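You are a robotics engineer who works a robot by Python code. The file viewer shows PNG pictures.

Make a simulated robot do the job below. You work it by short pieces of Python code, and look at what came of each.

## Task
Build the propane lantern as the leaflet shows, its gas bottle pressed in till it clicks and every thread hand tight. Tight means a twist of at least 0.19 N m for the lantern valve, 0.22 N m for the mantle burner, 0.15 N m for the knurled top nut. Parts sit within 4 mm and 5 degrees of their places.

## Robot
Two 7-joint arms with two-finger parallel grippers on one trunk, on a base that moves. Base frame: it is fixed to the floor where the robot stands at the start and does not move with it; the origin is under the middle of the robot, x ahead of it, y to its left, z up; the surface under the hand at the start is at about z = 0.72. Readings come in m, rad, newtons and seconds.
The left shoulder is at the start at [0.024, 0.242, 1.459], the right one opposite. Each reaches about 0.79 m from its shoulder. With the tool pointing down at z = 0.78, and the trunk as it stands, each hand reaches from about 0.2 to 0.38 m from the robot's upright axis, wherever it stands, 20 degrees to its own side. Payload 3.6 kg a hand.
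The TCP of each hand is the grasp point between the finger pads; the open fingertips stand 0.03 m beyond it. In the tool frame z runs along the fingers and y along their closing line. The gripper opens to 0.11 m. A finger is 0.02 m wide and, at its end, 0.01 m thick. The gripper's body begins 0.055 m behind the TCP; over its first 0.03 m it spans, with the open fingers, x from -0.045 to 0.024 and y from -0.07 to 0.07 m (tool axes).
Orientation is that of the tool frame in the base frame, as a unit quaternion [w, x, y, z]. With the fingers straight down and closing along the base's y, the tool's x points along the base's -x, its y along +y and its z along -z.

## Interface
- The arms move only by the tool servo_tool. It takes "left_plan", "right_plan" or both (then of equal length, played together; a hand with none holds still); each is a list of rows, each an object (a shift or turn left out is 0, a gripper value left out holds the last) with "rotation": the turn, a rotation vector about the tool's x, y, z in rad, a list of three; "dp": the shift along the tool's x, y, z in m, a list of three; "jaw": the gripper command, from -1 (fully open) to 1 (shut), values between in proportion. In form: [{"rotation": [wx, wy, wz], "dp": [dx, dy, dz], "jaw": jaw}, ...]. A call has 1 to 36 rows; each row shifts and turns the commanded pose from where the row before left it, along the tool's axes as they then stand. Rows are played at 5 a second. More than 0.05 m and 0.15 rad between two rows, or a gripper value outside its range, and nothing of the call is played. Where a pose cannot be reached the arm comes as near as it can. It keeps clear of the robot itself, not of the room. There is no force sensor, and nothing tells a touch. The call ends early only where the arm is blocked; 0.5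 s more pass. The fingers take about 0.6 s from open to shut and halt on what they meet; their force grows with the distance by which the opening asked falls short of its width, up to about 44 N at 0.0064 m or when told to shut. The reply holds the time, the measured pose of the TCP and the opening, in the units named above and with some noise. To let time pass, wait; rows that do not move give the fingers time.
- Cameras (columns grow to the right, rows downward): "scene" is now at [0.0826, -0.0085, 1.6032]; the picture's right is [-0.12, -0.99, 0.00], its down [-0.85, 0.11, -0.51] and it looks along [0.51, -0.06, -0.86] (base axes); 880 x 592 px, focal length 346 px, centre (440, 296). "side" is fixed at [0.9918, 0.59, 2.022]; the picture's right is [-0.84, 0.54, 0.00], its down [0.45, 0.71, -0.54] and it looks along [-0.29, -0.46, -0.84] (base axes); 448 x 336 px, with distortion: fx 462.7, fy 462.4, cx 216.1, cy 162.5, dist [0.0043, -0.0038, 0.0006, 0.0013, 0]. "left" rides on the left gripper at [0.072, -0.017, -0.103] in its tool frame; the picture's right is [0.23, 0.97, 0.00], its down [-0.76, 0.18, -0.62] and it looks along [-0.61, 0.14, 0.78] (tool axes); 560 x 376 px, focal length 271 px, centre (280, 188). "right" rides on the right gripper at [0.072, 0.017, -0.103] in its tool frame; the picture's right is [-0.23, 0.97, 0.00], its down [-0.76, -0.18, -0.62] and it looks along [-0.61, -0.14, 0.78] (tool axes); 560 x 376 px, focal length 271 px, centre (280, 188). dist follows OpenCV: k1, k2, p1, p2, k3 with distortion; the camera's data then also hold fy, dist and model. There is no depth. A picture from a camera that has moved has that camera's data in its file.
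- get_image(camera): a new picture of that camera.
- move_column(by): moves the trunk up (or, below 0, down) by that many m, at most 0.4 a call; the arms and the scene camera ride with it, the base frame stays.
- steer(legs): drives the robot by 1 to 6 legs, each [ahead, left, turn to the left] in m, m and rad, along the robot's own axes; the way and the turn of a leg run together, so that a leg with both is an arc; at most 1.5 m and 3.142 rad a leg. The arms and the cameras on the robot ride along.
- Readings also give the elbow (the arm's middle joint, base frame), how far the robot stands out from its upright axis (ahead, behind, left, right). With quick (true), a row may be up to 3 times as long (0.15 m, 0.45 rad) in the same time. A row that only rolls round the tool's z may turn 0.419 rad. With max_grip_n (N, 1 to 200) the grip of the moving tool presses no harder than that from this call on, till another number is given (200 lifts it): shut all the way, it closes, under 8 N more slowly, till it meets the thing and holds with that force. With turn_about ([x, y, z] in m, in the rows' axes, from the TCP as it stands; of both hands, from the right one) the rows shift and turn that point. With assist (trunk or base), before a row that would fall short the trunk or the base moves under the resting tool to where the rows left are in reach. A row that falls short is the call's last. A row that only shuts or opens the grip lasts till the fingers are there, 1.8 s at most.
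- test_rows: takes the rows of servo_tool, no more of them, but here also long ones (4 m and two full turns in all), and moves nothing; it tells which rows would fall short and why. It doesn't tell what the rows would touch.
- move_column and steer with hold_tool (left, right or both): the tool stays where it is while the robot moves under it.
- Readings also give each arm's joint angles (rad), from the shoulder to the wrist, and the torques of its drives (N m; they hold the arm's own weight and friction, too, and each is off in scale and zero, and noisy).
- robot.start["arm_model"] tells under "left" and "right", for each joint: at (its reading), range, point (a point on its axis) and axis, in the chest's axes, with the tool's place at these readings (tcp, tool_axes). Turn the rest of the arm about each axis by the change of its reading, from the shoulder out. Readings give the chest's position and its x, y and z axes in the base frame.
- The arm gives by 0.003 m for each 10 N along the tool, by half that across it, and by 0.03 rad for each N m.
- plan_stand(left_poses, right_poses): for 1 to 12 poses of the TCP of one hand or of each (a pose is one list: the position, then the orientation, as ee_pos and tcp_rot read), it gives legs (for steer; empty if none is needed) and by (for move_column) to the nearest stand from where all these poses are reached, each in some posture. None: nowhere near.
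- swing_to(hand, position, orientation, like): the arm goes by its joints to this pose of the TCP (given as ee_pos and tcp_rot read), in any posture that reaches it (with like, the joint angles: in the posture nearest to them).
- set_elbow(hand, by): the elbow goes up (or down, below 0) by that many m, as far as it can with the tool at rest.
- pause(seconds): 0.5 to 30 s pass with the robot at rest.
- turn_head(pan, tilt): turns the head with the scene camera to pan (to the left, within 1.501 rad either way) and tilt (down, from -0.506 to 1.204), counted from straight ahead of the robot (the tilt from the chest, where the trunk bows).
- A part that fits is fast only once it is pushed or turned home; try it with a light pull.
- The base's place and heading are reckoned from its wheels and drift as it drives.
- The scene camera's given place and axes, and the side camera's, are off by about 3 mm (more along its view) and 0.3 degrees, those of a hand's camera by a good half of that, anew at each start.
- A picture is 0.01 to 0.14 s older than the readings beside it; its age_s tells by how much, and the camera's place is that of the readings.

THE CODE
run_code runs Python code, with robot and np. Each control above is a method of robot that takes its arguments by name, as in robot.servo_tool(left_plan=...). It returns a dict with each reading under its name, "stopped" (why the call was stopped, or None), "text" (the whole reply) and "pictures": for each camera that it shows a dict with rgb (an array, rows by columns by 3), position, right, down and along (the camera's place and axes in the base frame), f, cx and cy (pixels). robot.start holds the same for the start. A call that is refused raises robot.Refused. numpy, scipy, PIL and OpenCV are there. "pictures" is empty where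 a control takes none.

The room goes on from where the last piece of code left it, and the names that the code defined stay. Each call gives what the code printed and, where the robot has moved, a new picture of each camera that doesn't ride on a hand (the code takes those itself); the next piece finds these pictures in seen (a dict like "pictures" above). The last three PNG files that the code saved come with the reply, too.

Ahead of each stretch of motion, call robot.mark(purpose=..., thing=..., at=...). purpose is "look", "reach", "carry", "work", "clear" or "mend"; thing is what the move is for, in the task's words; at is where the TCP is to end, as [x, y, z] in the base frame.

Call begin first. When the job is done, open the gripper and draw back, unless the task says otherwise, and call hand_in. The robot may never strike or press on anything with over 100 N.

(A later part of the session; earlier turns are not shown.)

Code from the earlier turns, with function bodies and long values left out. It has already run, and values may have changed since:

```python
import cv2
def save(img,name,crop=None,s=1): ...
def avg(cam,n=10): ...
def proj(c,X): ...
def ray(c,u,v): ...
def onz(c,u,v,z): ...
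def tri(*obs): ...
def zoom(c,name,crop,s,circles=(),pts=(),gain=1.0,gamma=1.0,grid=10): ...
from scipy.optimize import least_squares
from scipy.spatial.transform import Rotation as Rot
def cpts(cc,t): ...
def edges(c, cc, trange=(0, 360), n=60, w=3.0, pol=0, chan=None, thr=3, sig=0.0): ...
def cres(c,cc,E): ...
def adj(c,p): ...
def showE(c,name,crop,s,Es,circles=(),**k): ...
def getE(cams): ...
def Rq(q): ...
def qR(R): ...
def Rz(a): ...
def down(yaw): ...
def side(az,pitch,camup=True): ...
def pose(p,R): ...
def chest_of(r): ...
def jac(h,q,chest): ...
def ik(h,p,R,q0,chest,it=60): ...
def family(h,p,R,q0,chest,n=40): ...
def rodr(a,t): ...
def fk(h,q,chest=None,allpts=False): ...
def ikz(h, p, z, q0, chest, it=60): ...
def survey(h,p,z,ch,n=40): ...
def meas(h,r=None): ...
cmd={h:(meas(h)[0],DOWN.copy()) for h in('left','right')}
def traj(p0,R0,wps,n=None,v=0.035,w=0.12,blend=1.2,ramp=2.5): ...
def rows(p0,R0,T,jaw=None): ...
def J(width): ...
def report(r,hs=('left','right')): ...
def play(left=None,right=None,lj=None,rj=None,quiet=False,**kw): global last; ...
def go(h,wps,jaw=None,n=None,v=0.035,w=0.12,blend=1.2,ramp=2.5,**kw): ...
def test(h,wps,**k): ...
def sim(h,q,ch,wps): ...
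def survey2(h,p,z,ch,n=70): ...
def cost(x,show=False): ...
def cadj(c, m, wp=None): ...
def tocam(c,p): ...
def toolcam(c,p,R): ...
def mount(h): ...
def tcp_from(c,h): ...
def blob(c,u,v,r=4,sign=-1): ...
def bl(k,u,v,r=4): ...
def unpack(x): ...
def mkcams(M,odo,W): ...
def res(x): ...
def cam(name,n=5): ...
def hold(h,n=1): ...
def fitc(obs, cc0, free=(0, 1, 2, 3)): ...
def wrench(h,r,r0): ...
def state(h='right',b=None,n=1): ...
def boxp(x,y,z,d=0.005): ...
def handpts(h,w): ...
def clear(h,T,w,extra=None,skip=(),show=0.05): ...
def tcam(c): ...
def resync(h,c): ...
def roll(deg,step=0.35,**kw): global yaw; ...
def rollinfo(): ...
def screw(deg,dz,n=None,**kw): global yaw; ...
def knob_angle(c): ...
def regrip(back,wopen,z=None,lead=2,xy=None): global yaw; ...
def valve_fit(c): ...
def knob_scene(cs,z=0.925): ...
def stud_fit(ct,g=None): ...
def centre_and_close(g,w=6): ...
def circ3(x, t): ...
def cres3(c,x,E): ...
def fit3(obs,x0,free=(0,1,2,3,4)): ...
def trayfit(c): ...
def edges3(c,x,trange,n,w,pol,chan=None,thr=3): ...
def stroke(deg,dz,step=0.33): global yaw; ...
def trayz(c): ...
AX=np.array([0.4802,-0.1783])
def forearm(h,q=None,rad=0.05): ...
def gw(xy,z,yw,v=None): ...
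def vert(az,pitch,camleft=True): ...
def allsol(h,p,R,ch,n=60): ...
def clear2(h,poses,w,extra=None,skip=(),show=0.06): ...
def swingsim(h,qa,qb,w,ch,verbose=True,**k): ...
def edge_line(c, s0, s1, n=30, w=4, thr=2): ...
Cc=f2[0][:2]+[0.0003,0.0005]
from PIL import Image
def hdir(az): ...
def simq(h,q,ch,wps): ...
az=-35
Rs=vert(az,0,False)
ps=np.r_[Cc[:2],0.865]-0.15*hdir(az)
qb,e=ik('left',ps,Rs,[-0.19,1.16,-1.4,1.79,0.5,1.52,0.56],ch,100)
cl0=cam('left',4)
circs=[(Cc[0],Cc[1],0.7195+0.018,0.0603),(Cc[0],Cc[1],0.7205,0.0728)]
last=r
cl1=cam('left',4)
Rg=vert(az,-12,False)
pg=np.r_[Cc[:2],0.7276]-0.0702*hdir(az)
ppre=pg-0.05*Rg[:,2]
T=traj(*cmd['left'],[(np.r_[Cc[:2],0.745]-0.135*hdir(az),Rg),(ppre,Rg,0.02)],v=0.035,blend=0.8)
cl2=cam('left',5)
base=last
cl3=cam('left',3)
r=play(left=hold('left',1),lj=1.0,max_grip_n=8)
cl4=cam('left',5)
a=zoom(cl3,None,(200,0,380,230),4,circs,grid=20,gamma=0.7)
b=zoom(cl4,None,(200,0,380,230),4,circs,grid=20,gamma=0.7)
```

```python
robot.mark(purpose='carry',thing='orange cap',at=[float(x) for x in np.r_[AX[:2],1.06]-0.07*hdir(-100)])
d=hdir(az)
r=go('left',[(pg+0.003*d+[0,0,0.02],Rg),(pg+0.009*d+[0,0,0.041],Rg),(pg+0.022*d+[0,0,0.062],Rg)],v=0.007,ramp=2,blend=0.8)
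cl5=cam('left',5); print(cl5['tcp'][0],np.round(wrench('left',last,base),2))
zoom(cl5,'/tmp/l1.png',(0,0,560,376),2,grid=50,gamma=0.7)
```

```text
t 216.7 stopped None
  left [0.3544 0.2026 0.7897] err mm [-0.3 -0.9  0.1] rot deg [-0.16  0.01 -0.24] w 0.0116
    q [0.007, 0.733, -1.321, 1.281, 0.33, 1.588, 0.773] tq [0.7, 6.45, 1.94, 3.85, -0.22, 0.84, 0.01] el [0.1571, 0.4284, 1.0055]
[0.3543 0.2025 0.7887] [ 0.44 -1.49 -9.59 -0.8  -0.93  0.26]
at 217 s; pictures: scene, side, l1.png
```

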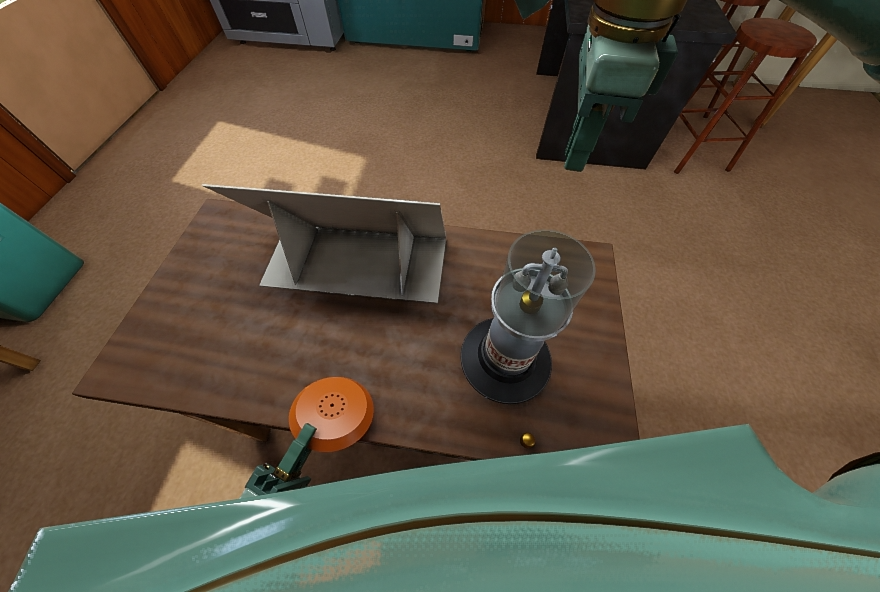

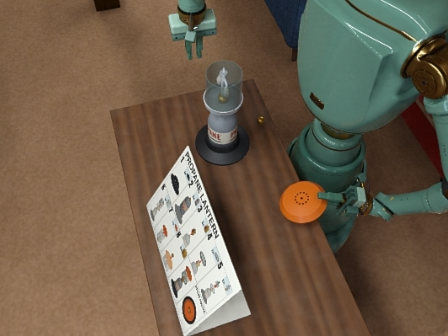

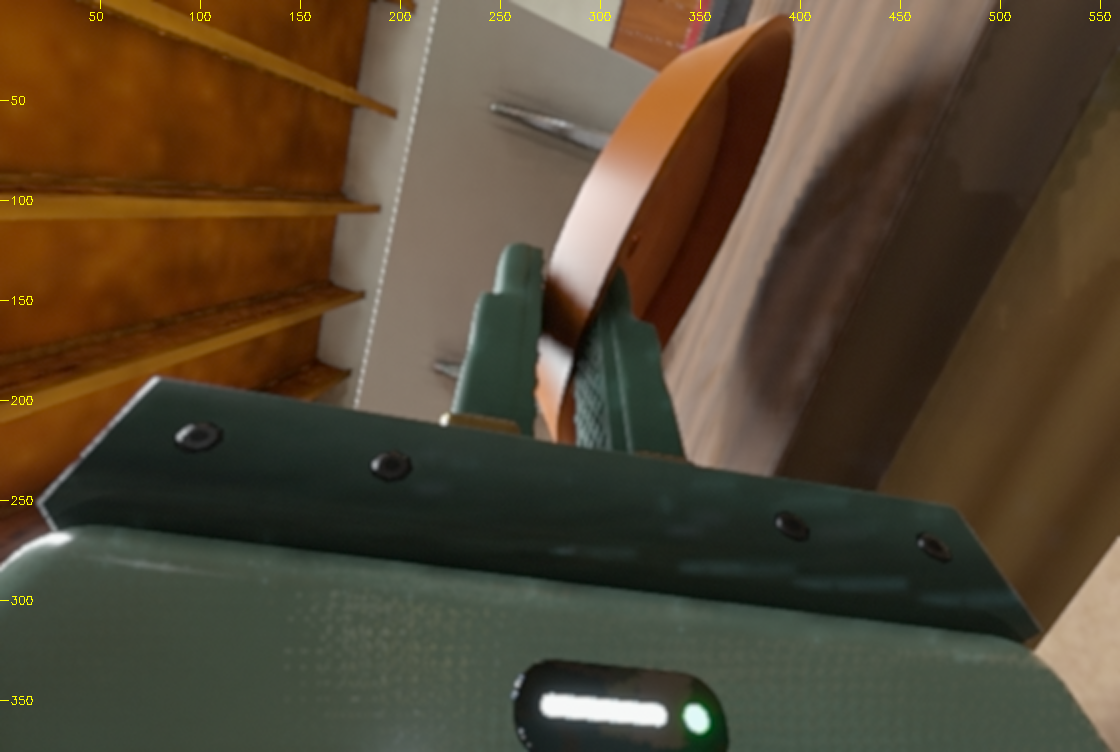

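```python
r=play(left=hold('left',1),lj=1.0,max_grip_n=18)
cl6=cam('left',8); cs6=cam('scene',6); cd6=cam('side',6)
p6,R6=cl6['tcp']; print(p6)
# guess: cap frame
th=np.radians(16); d=hdir(az); lat=np.array([-d[1],d[0],0])
Rc=Rot.from_rotvec(lat*th).as_matrix(); c0=p6+Rc@(0.0702*d-[0,0,0.008]); rv=lat*th
x_rim=np.r_[c0,rv[0],rv[1],0.0728]; x_top=np.r_[c0+Rc@[0,0,0.018],rv[0],rv[1],0.0603]
t=np.linspace(0,2*np.pi,60,endpoint=False)
def dots(im,c,crop,s,X,col=(0,255,0)):
    for u,v in proj(c,X): cv2.circle(im,(int(round((u-crop[0])*s-.5)),int(round((v-crop[1])*s-.5))),1,col,-1)
    return im
cr=(250,0,410,230); im=zoom(cl6,None,cr,5,grid=20,gamma=0.6); dots(im,cl6,cr,5,np.vstack([circ3(x_rim,t),circ3(x_top,t)])); Image.fromarray(im).save('/tmp/l2.png')
cr=(280,365,390,465); im=zoom(cs6,None,cr,8,grid=20,gamma=0.8); dots(im,cs6,cr,8,np.vstack([circ3(x_rim,t),circ3(x_top,t)])); Image.fromarray(im).save('/tmp/s2.png')
```

```text
t 217.3 stopped None
  left [0.3547 0.2027 0.7901] err mm [ 0.  -0.8  0.5] rot deg [-0.02  0.08 -0.24] w 0.0113
    q [0.005, 0.735, -1.321, 1.286, 0.333, 1.583, 0.773] tq [0.65, 6.13, 1.89, 3.61, -0.24, 0.87, 0.04] el [0.1574, 0.429, 1.0094]
[0.355  0.203  0.7895]
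at 217 s; pictures: scene, side, l2.png, s2.png
```

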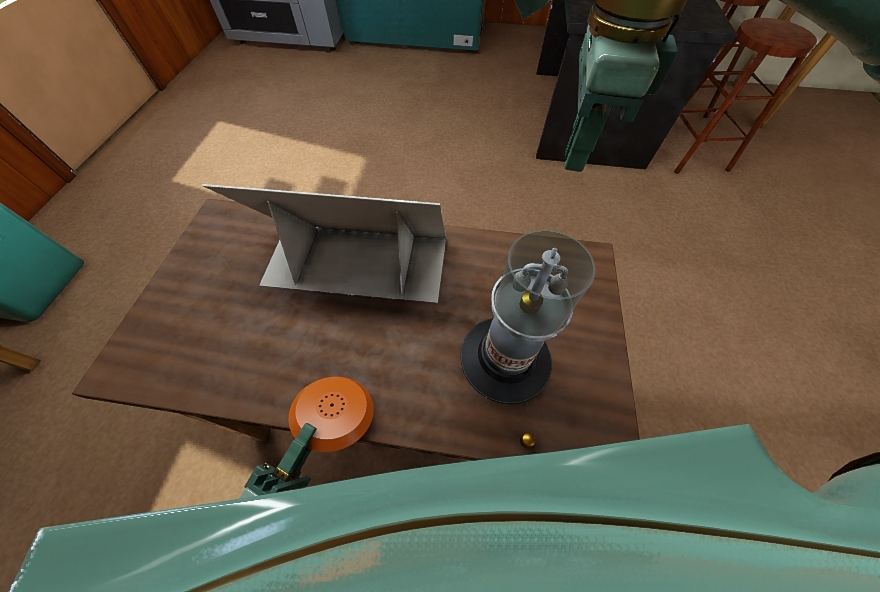

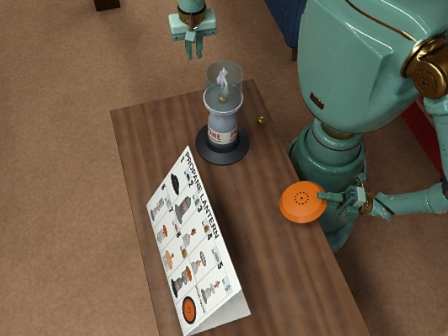

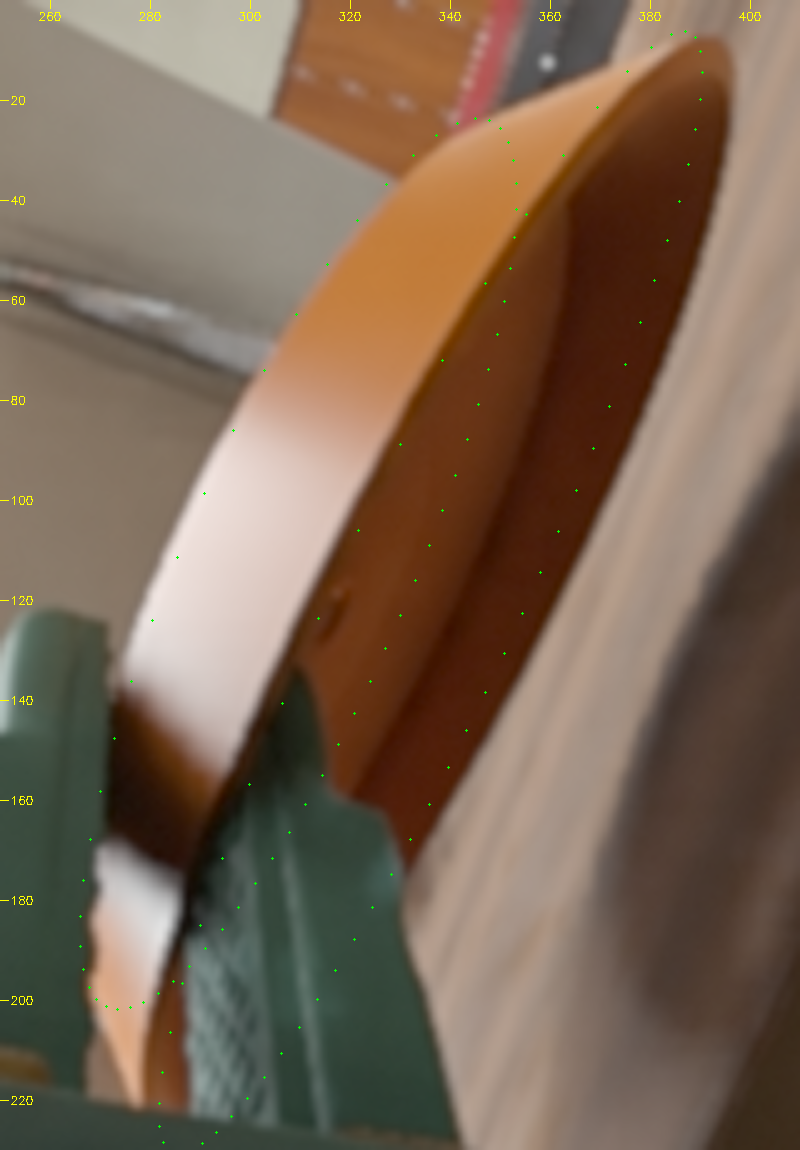

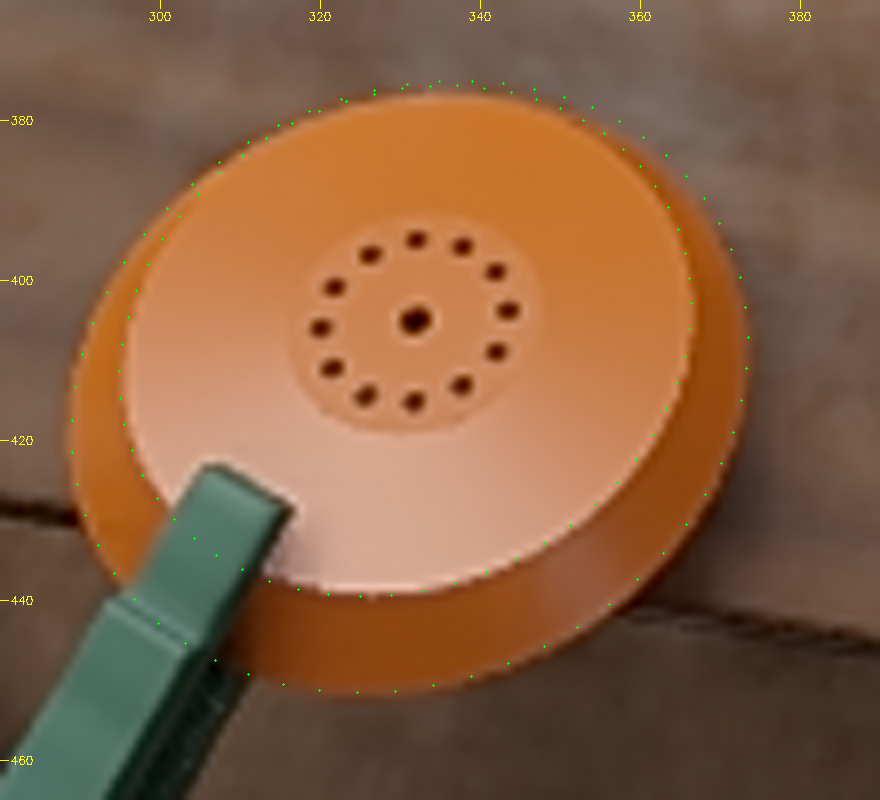

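```python
def P_(L,x0,y0,s): return np.array(L,float)/s+[x0,y0]
Erim=P_([(733,75),(730,130),(715,220),(690,320),(650,430),(600,535),(540,650),(480,755),(420,855),(690,42),(620,108),(560,180),(500,260),(440,350),(400,410),(350,500),(300,610),(250,725),(200,840),(165,970),(145,1060)],250,0,5)
Etop=P_([(440,145),(390,190),(320,280),(270,350),(220,435),(170,540),(130,650)],250,0,5)
Einn=P_([(567,215),(566,280),(545,400),(500,520),(440,650),(400,720),(355,785)],250,0,5)
def capc(x,r,h):
    Rm=Rot.from_rotvec([x[3],x[4],0]).as_matrix(); return np.r_[x[:3]+Rm@[0,0,h],x[3],x[4],r]
def capp(x,h): return capc(x,0,h)[:3]
Es_top=edges3(cs6,x_top,(170,480),70,2.5,0,None,2); Es_rim=edges3(cs6,x_rim,(165,300),40,2.5,0,None,2)
def f(y):
    x=y[:5]; dc=y[9:12]; xs=x.copy(); xs[:3]+=dc
    return np.concatenate([cres3(cl6,capc(x,0.0728,0.0003),Erim),cres3(cl6,capc(x,0.0603,y[8]),Etop),cres3(cl6,capc(x,y[5],y[6]),Einn),
      proj(cl6,capp(x,y[7]))[0]-P_((333,615),250,0,5), 0.5*cres3(cs6,capc(xs,0.0603,0.018),Es_top),0.5*cres3(cs6,capc(xs,0.0728,0.0003),Es_rim),
      proj(cs6,capp(xs,0.021))[0]-P_((415,320),280,365,8), dc/0.003,[(y[5]-0.058)/0.004]])
s=least_squares(f,np.r_[x_rim[:5],0.058,0.016,0.018,0.018,0,0,0],x_scale=0.001,loss='soft_l1',f_scale=0.4); y=s.x; print(np.round(y,4),np.median(abs(s.fun)))
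xc=y[:5]; Rcap=Rot.from_rotvec([xc[3],xc[4],0]).as_matrix()
cap_c=R6.T@(xc[:3]-p6); cap_n=R6.T@Rcap[:,2]; print('cap in tool',cap_c,cap_n,'pivot',np.degrees(np.arctan2(cap_n[2],-cap_n[1])),'roll',np.degrees(np.arcsin(cap_n[0])))
cr=(250,0,410,230); im=zoom(cl6,None,cr,5,grid=20,gamma=0.6); dots(im,cl6,cr,5,np.vstack([circ3(capc(xc,*a),t) for a in((0.0728,0.0003),(0.0603,y[8]),(y[5],y[6]))]+[circ3(capc(xc,0.0033,y[7]),t[::6])])); Image.fromarray(im).save('/tmp/l2.png')
cr1=cam('right',10)
zoom(cr1,'/tmp/r2.png',(150,100,210,160),14,[(AX[0],AX[1],1.077,0.0027),(AX[0],AX[1],1.062,0.011)],grid=10)
zoom(cs6,'/tmp/s2.png',(535,240,570,275),22,[(AX[0],AX[1],1.077,0.0027),(AX[0],AX[1],1.062,0.011)],grid=5)
```

```text
[ 0.4104  0.1648  0.7603  0.212   0.268   0.0565  0.0137  0.018   0.0192 -0.0032  0.0009  0.0022] 0.12906027455808974
cap in tool [-0.0007  0.0424  0.0598] [ 0.0198 -0.8532  0.5213] pivot 31.424823151763682 roll 1.136318548541913
at 217 s; pictures: l2.png, r2.png, s2.png
```

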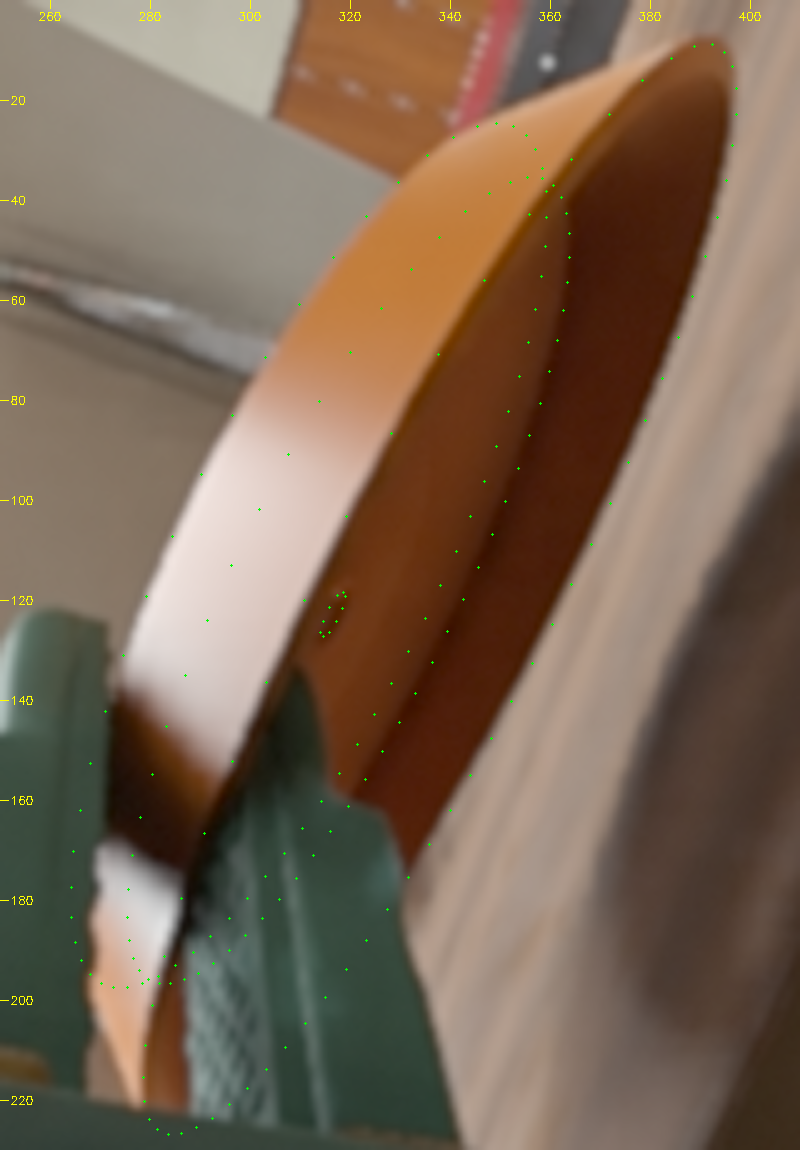

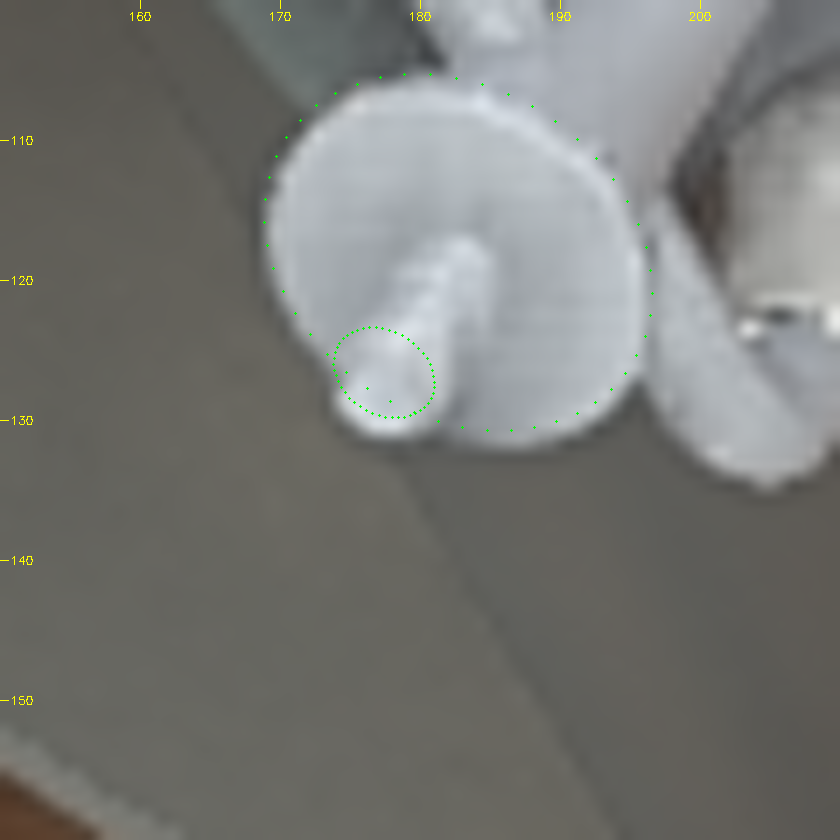

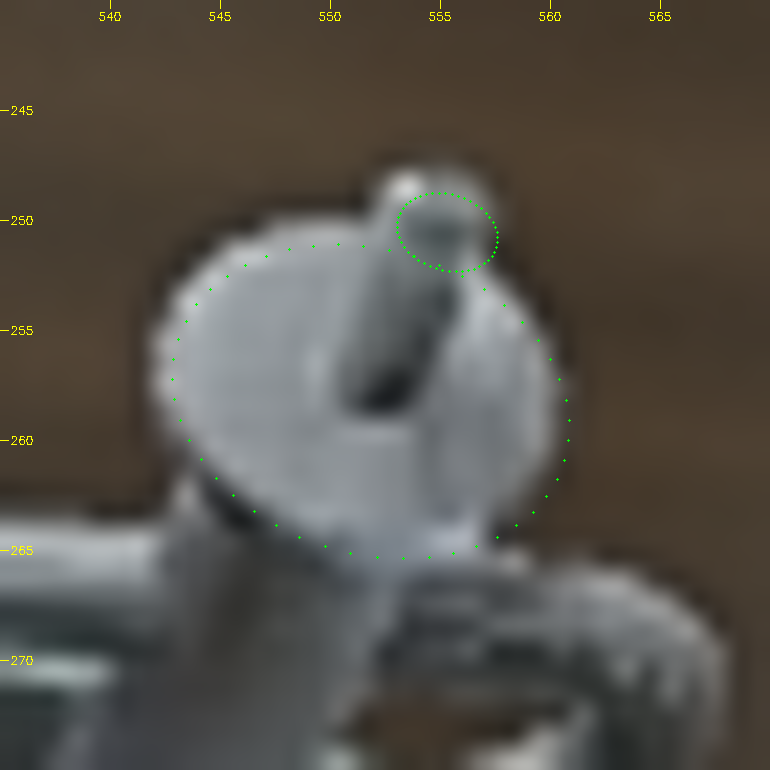

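```python
cap_e=np.cross([1.,0,0],cap_n); cap_e*=np.sign(cap_e[2])/np.linalg.norm(cap_e); cap_l=np.cross(cap_n,cap_e)
cappts=np.vstack([cap_c+h*cap_n+r_*(np.outer(np.cos(t),cap_e)+np.outer(np.sin(t),cap_l)) for r_,h in((0.0728,0),(0.0603,0.019),(0.04,0.016),(0.03,0.021))])
hole_t=cap_c+0.018*cap_n
def capR(az_,tilt):
    R=vert(az_,-(31.4-tilt),False); nd=np.array([0,0,1.])*np.cos(np.radians(tilt))+hdir(az_)*np.sin(np.radians(tilt))
    n=R@cap_n; ax=np.cross(n,nd); return Rot.from_rotvec(ax).as_matrix()@R
azE=-100; RE=capR(azE,7.5)
def tcp_for(hole,R): return np.array(hole)-R@hole_t
ST=np.array([0.4806,-0.1780,1.0775])
R1=capR(azE,4)
wps=[([0.372,0.198,0.86],vert(-42,-16,False)),([0.42,0.165,1.02],vert(-70,-24,False)),(tcp_for(np.r_[ST[:2]-0.14*hdir(azE)[:2]+[-0.02,0],1.128],R1),R1),(tcp_for(np.r_[ST[:2],1.128],R1),R1,0.025),(tcp_for(np.r_[ST[:2],1.092],RE),RE,0.012)]
T=traj(*cmd['left'],wps,v=0.035,w=0.1,blend=0.9); print(len(T))
clear2('left',T[:-5],0.0113,cappts,skip=('cap',)); clear2('left',T,0.0113,cappts,skip=('cap',))
ch=chest_of(last); q=np.array(last['left_joint angles']); Q=[]
for p1,Rr in T:
    q,e=ik('left',p1,Rr,q,ch,30); Q.append(np.r_[p1,q,e])
print(np.round(np.array(Q)[::2],3))
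print(robot.test_rows(left_plan=rows(*cmd['left'],T))['text'][:400])
```

```text
24
left 19 poses; clearance {'table': (0.0241, 0), 'glass': (0.0425, 13), 'burner': (0.029, 16), 'righthand': (0.0134, 18)}
left 24 poses; clearance {'table': (0.0241, 0), 'glass': (0.0169, 23), 'burner': (0.029, 16), 'righthand': (0.0134, 18), 'tray': (0.0596, 23)}
[[ 0.356  0.203  0.796  0.007  0.766 -1.319  1.343  0.343  1.562  0.769  0.   ]
 [ 0.369  0.198  0.847  0.059  0.896 -1.335  1.556  0.345  1.468  0.814  0.   ]
 [ 0.387  0.188  0.908  0.178  1.029 -1.367  1.759  0.32   1.35   0.956  0.   ]
 [ 0.405  0.175  0.968  0.337  1.123 -1.392  1.905  0.261  1.249  1.175  0.   ]
 [ 0.425  0.154  1.022  0.522  1.142 -1.405  1.989  0.191  1.16   1.441  0.   ]
 [ 0.452  0.11   1.061  0.725  1.036 -1.428  1.98   0.128  1.069  1.727  0.   ]
 [ 0.479  0.063  1.097  0.921  0.872 -1.466  1.894  0.066  1.057  1.971  0.   ]
 [ 0.495  0.015  1.118  1.027  0.709 -1.489  1.798  0.051  1.049  2.087  0.   ]
 [ 0.495 -0.033  1.12   1.033  0.577 -1.489  1.751  0.085  0.96   2.093  0.   ]
 [ 0.494 -0.079  1.119  1.028  0.447 -1.487  1.689  0.112  0.883  2.088  0.   ]
 [ 0.493 -0.103  1.108  1.025  0.377 -1.501  1.63   0.108  0.857  2.084  0.   ]
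 [ 0.493 -0.105  1.091  1.022  0.371 -1.527  1.6    0.087  0.865  2.081  0.   ]]
every row is in reach
at 217 s; pictures: scene, side
```

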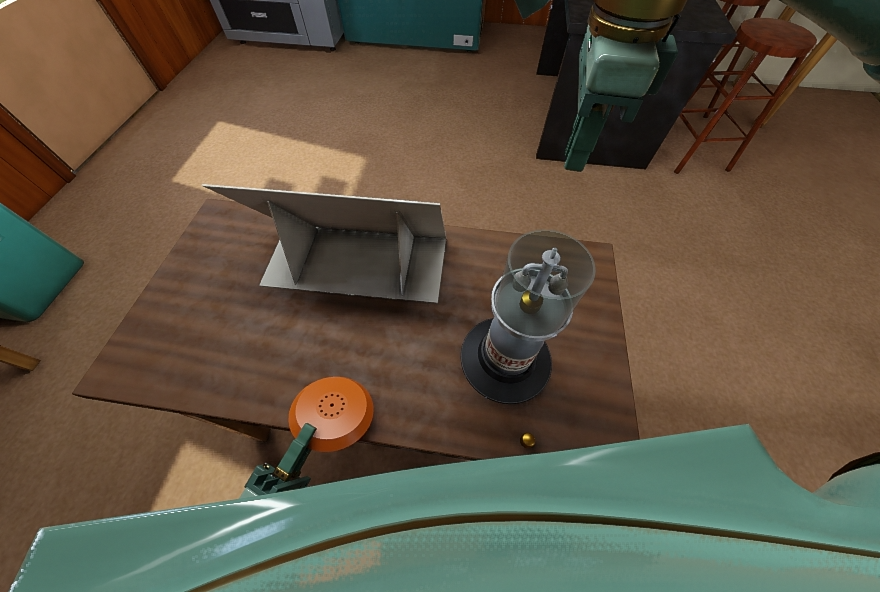

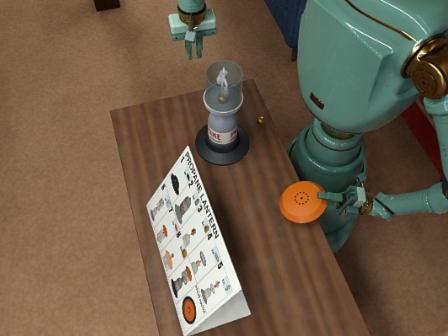

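```python
wps=[([0.372,0.198,0.86],vert(-42,-16,False)),([0.42,0.165,1.02],vert(-70,-24,False)),(tcp_for(np.r_[ST[:2]-0.14*hdir(azE)[:2]+[-0.02,0],1.123],R1),R1),(tcp_for(np.r_[ST[:2],1.122],R1),R1,0.025),(tcp_for(np.r_[ST[:2],1.091],RE),RE,0.01)]
T=traj(*cmd['left'],wps,v=0.033,w=0.1,blend=0.9); print(len(T))
clear2('left',T,0.0113,cappts,skip=('cap',))
r=play(left=T)
cl7=cam('left',8); cs7=cam('scene',8); cr7=cam('right',8)
p7,R7=cl7['tcp']; H=p7+R7@hole_t; print('hole',H)
zoom(cl7,'/tmp/l1.png',(200,0,480,260),4,[(ST[0],ST[1],1.0775,0.0028),(ST[0],ST[1],1.062,0.011),(ST[0],ST[1],1.0555,0.0538)],[H],grid=20,gamma=0.6)
zoom(cr7,'/tmp/r2.png',(60,20,320,240),4,[(ST[0],ST[1],1.0775,0.0028)],[H+[0,0,0.003]],grid=20)
```

```text
24
left 24 poses; clearance {'table': (0.0238, 0), 'glass': (0.0162, 23), 'burner': (0.0236, 16), 'righthand': (0.019, 18), 'tray': (0.0588, 23)}
t 222.6 stopped None
  left [ 0.4931 -0.1056  1.087 ] err mm [ 0.2 -0.8 -0.7] rot deg [-0.1   0.01 -0.09] w 0.0113
    q [1.021, 0.367, -1.546, 1.583, 0.093, 0.883, 2.056] tq [12.52, -1.35, 7.14, 4.2, 0.6, 1.07, 0.0] el [0.4112, 0.3253, 1.0781]
hole [ 0.4799 -0.1788  1.0902]
at 223 s; pictures: scene, side, l1.png, r2.png
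```

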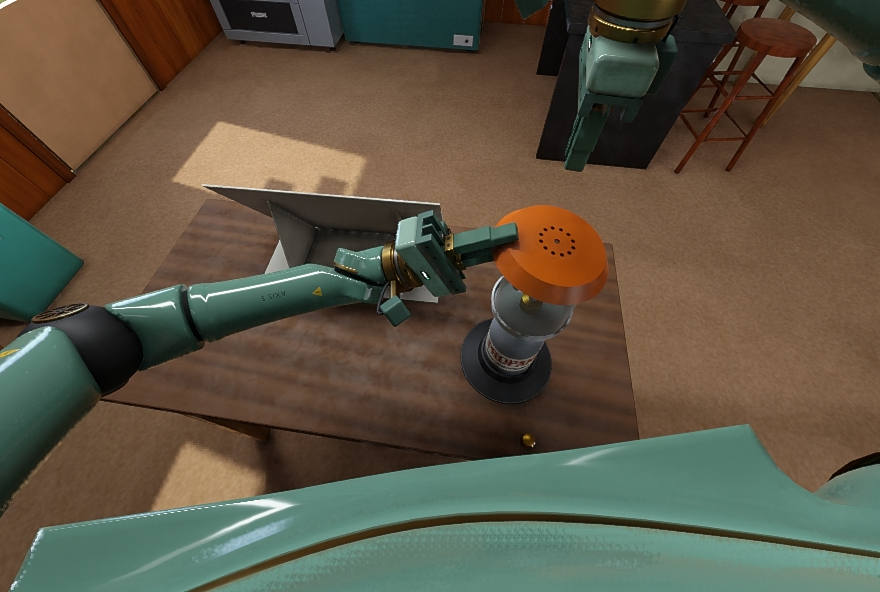

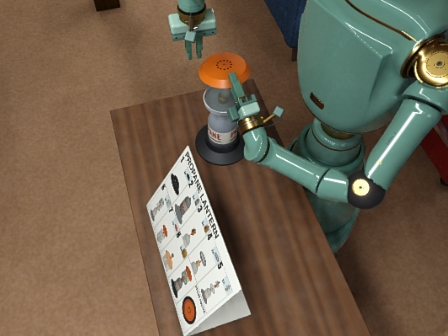

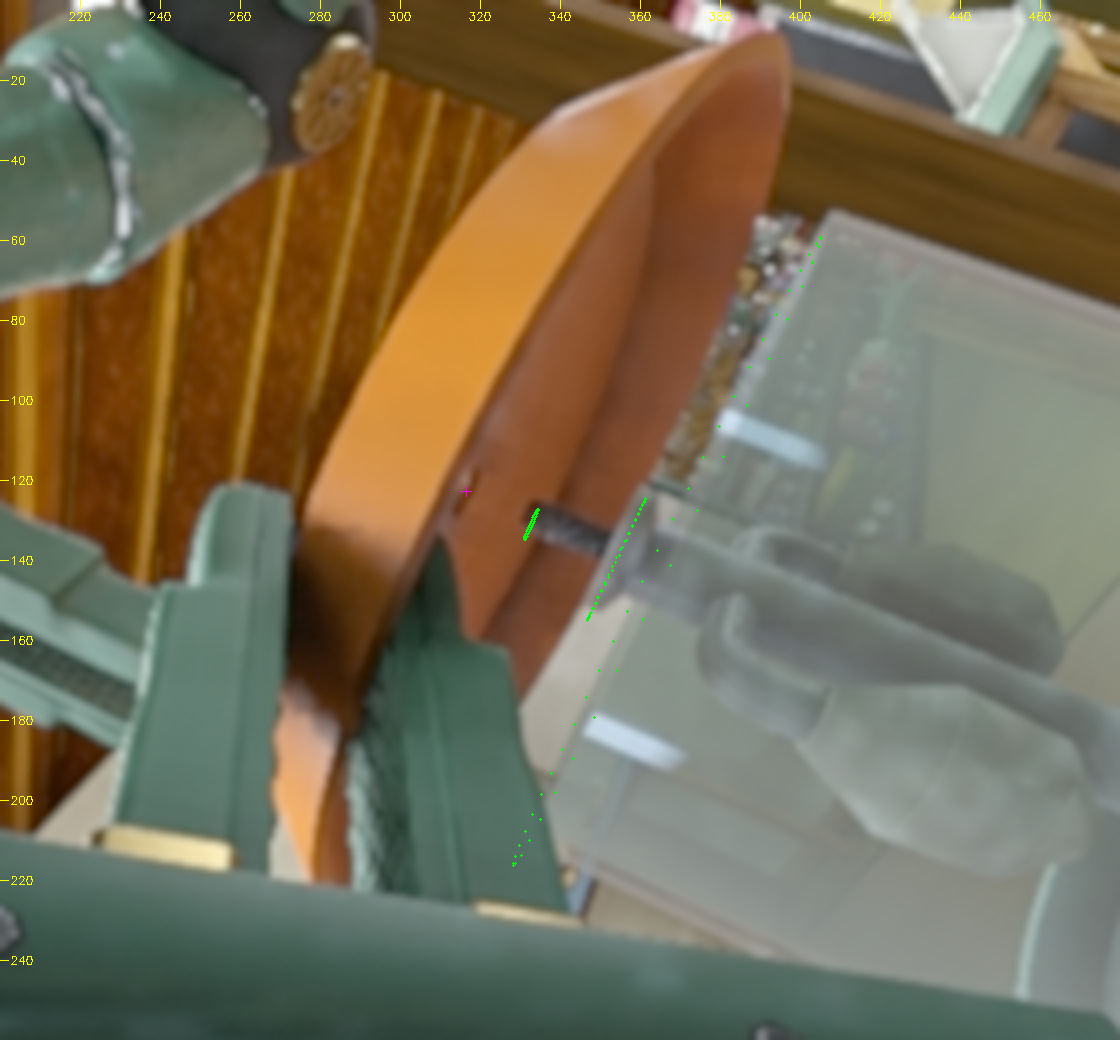

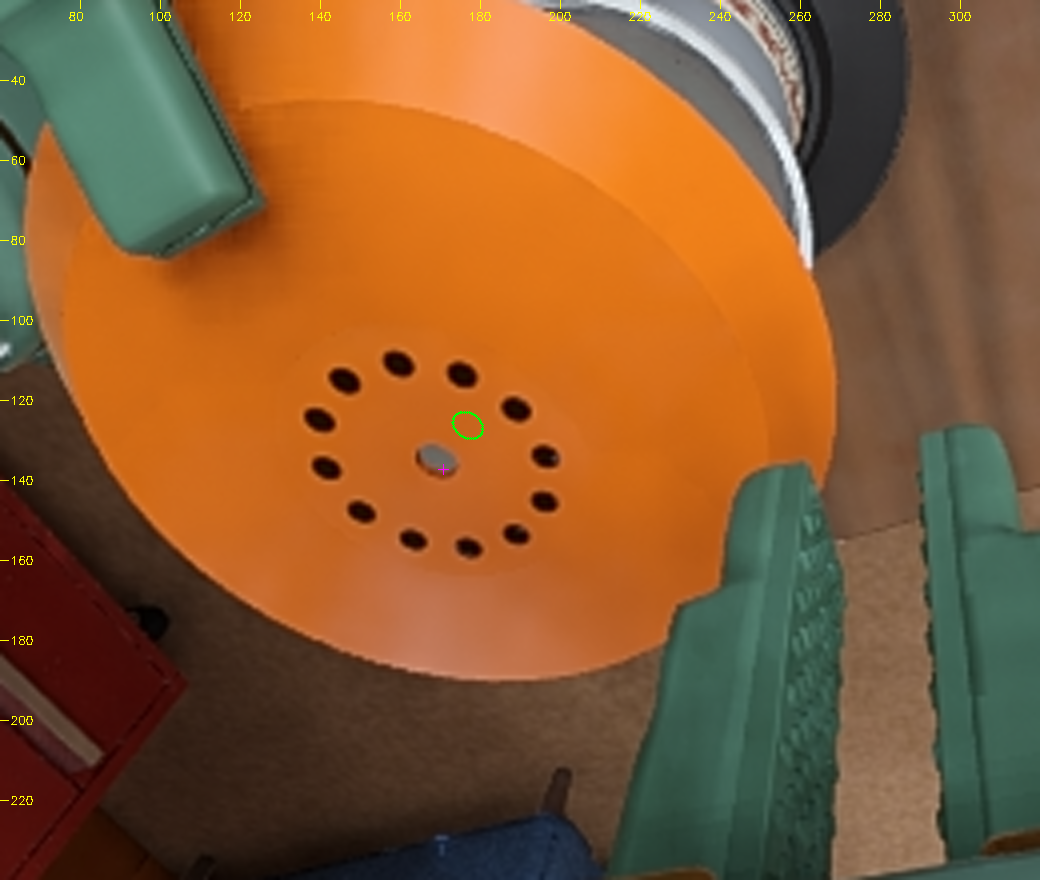

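```python
def shift(ca,cb,box):
    x0,y0,x1,y1=box; A=ca['f32'][y0:y1,x0:x1].mean(2).astype(np.float32); B=cb['f32'][y0:y1,x0:x1].mean(2).astype(np.float32)
    W=np.eye(2,3,dtype=np.float32); cc,W=cv2.findTransformECC(A,B,W,cv2.MOTION_TRANSLATION,(3,100,1e-6),None,3); return np.round(W[:,2],2),round(cc,3)
print('right shift',shift(cr1,cr7,(262,0,330,80)),shift(cr1,cr7,(60,205,210,260)),shift(cr1,cr7,(340,20,520,130)))
print('scene shift',shift(cs6,cs7,(470,330,560,410)),shift(cs6,cs7,(510,425,545,455)),shift(cs6,cs7,(520,100,560,170)))
def dotsfit(c,g,rad,thr=0.45):
    src=c['f32'][...,0]; u0,v0=int(g[0]),int(g[1]); S=src[v0-rad:v0+rad,u0-rad:u0+rad]; bg=cv2.medianBlur(np.clip(S,0,255).astype(np.uint8),15 if rad>25 else 9).astype(np.float32)
    D=np.clip(1-S/bg,0,1); from scipy import ndimage as ni
    L,n=ni.label(D>thr); P=[]
    for i in range(1,n+1):
        m=ni.binary_dilation(L==i,iterations=1); yy,xx=np.nonzero(m); w=D[m]; P.append([(xx*w).sum()/w.sum()+u0-rad+.5,(yy*w).sum()/w.sum()+v0-rad+.5])
    P=np.array(P); dd=np.linalg.norm(P-g,axis=1); P=P[(dd>0.35*rad)&(dd<0.95*rad)]
    if len(P)!=12: print('dots',len(P)); return None,P
    P=P[np.argsort(np.arctan2(*(P-P.mean(0)).T[::-1]))]; a=np.arange(12)*np.pi/6
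    Hm,_=cv2.findHomography(np.stack([np.cos(a),np.sin(a)],1),P); return Hm[:2,2]/Hm[2,2],P
hr,Pr=dotsfit(cr7,np.array([169,134.5]),36); hs,Ps=dotsfit(cs7,np.array([557.5,241]),22); print(hr,hs)
Ef=edges(cr1,[AX[0],AX[1],1.062,0.011],(0,360),48,1.8,-1,None,4); print(len(Ef))
a=zoom(cr1,None,(165,112,195,137),24,grid=5); b=zoom(cs6,None,(544,242,564,262),30,grid=5)
Image.fromarray(np.hstack([a,b])).save('/tmp/r2.png')
zoom(cl7,'/tmp/l1.png',(305,108,365,153),18,grid=5,gamma=0.7,gain=1.3)
a=zoom(cr7,None,(159,124,179,144),30,grid=5); b=zoom(cs7,None,(547,231,567,251),30,grid=5)
Image.fromarray(np.hstack([a,b])).save('/tmp/s2.png')
```

```text
right shift (array([-0.17,  0.38], dtype=float32), 0.982) (array([ 0.06, -0.09], dtype=float32), 0.996) (array([-0.02,  0.01], dtype=float32), 1.0)
scene shift (array([-0.14,  0.38], dtype=float32), 0.952) (array([0.45, 0.08], dtype=float32), 0.777) (array([ 0.  , -0.08], dtype=float32), 1.0)
[169.0616 135.6633] [557.1776 241.1082]
45
at 223 s; pictures: r2.png, l1.png, s2.png
```

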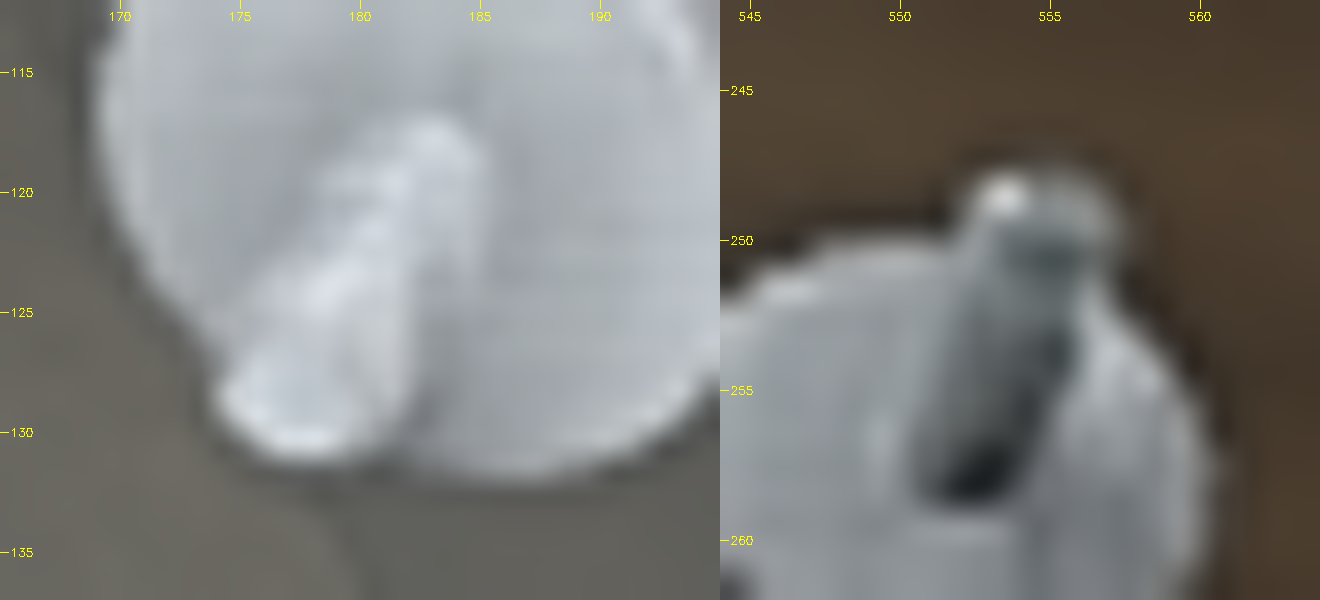

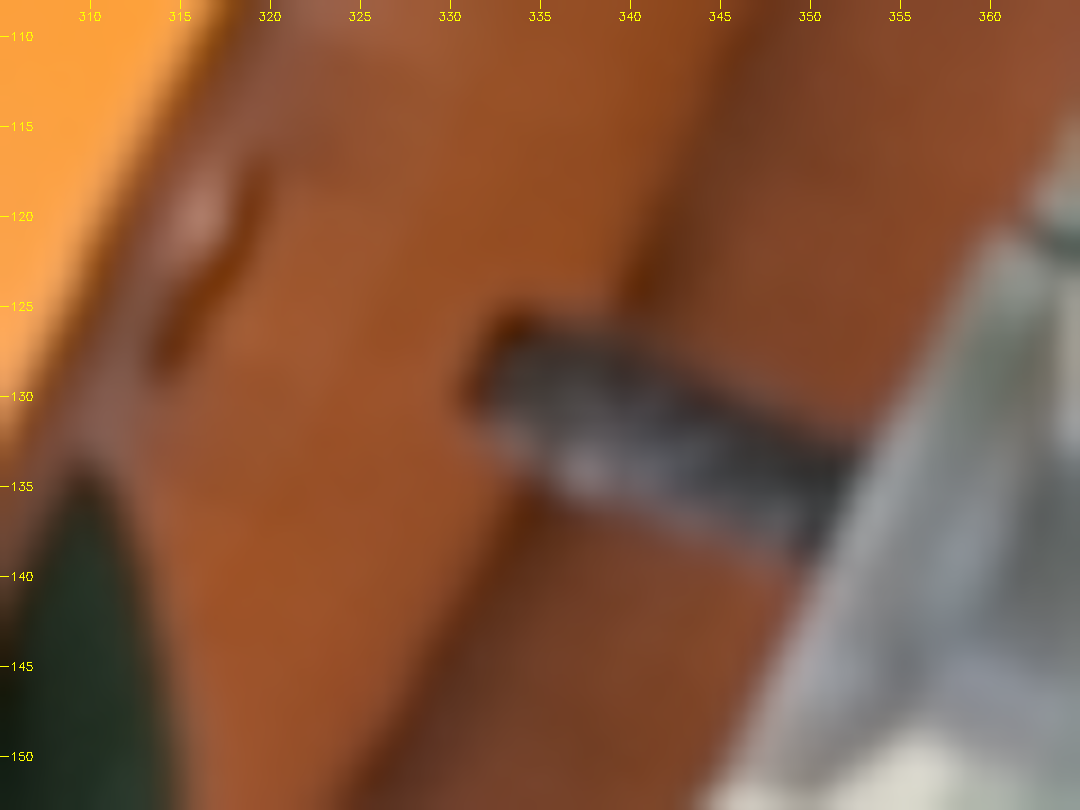

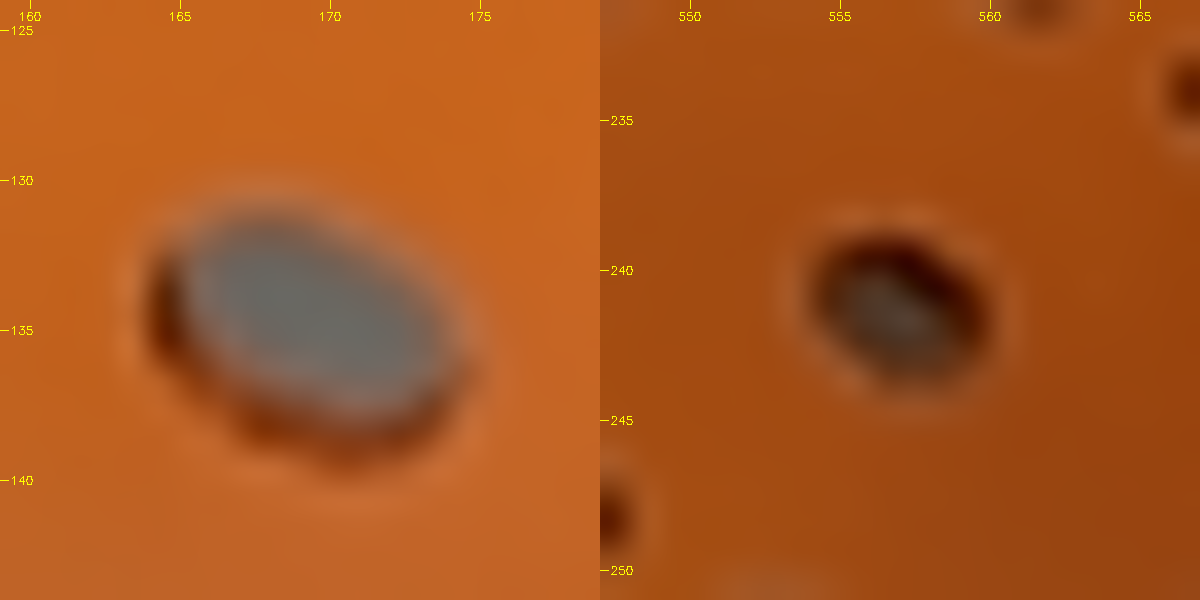

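```python
sR=np.array([177.9,127.7]); sS=np.array([554.6,249.4])
def rel(cl_,cr_,cs_,hl,sl,hr_,hs_,nrm):
    def f(x):
        Hu=ST+x; Ht=Hu+0.003*nrm
        return np.concatenate([(proj(cl_,Hu)[0]-proj(cl_,ST)[0])-(np.array(hl)-sl),(proj(cr_,Ht)[0]-proj(cr_,ST)[0])-(hr_-sR),(proj(cs_,Ht)[0]-proj(cs_,ST)[0])-(hs_-sS)])
    s=least_squares(f,np.zeros(3),x_scale=0.001); return np.round(s.x*1e3,2),np.round(s.fun,2)
print(rel(cl7,cr7,cs7,(316.4,122.8),np.array([332.4,128.9]),np.array([169.15,135.5]),np.array([557.15,241.2]),R7@cap_n))
print(tri((cl7,332.4,128.9),(cr1,*sR),(cs6,*sS)))
print(np.degrees(np.arccos((R7@cap_n)[2])),R7@cap_n)
# glass top height from left camera
for zz in(1.0555,1.058,1.06):
    print(zz,np.round(proj(cl7,[ST[0]-0.0538*np.cos(0.5),ST[1]+0.0538*np.sin(0.5),zz]),1))
zoom(cl7,'/tmp/l1.png',(290,40,430,230),5,[(ST[0],ST[1],1.0585,0.0538),(ST[0],ST[1],1.062,0.011)],grid=20,gamma=0.8)
```

```text
(array([-0.26,  2.15, 11.88]), array([-0.4 , -0.46,  0.55, -0.28, -0.26,  0.56]))
(array([ 0.4804, -0.1782,  1.0784]), [array([-0.58,  1.37]), array([-0.97, -0.48]), array([0.92, 0.37])])
7.460823420669641 [-0.0227 -0.1278  0.9915]
1.0555 [[401.1  70.5]]
1.058 [[396.3  68.8]]
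1.06 [[392.5  67.4]]
at 223 s; pictures: l1.png
```

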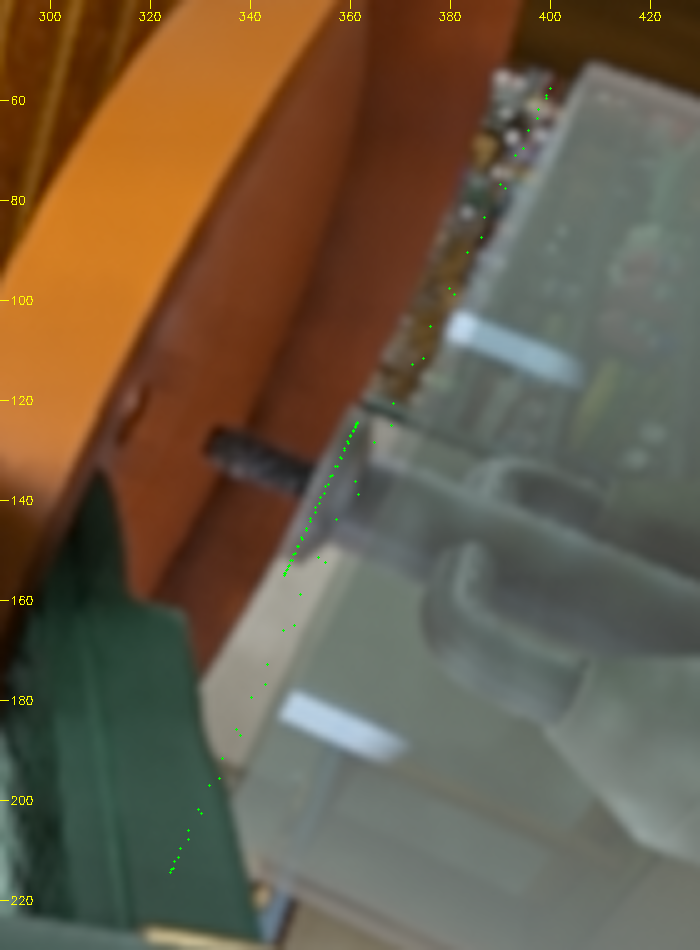

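```python
p,R=cmd['left']
r=go('left',[(p+[0.0003,-0.0019,-0.0095],R)],v=0.005,ramp=1.5)
cl8=cam('left',8); cs8=cam('scene',8); cr8=cam('right',8)
print(cl8['tcp'][0]-cl7['tcp'][0])
hr,_=dotsfit(cr8,np.array([175,130]),35); hs,_=dotsfit(cs8,np.array([556,247]),22); print(hr,hs)
print('right shift',shift(cr1,cr8,(60,205,210,260)),'scene',shift(cs6,cs8,(520,100,560,170)))
zoom(cl8,'/tmp/l1.png',(300,105,360,150),18,grid=5,gamma=0.7,gain=1.3)
a=zoom(cr8,None,(165,119,185,139),30,grid=5); b=zoom(cs8,None,(545,237,565,257),30,grid=5)
Image.fromarray(np.hstack([a,b])).save('/tmp/s2.png')
```

```text
t 223.8 stopped None
  left [ 0.494  -0.1062  1.0795] err mm [0.8 0.5 1.3] rot deg [-0.11 -0.05  0.  ] w 0.0113
    q [1.011, 0.354, -1.553, 1.552, 0.079, 0.908, 2.044] tq [12.88, -1.54, 7.32, 4.57, 0.69, 0.95, 0.07] el [0.412, 0.3194, 1.0702]
[ 0.0019 -0.0017 -0.0093]
[175.6034 131.2278] [556.1705 245.2562]
right shift (array([ 0.01, -0.06], dtype=float32), 0.997) scene (array([ 0.02, -0.05], dtype=float32), 1.0)
at 224 s; pictures: scene, side, l1.png, s2.png
```

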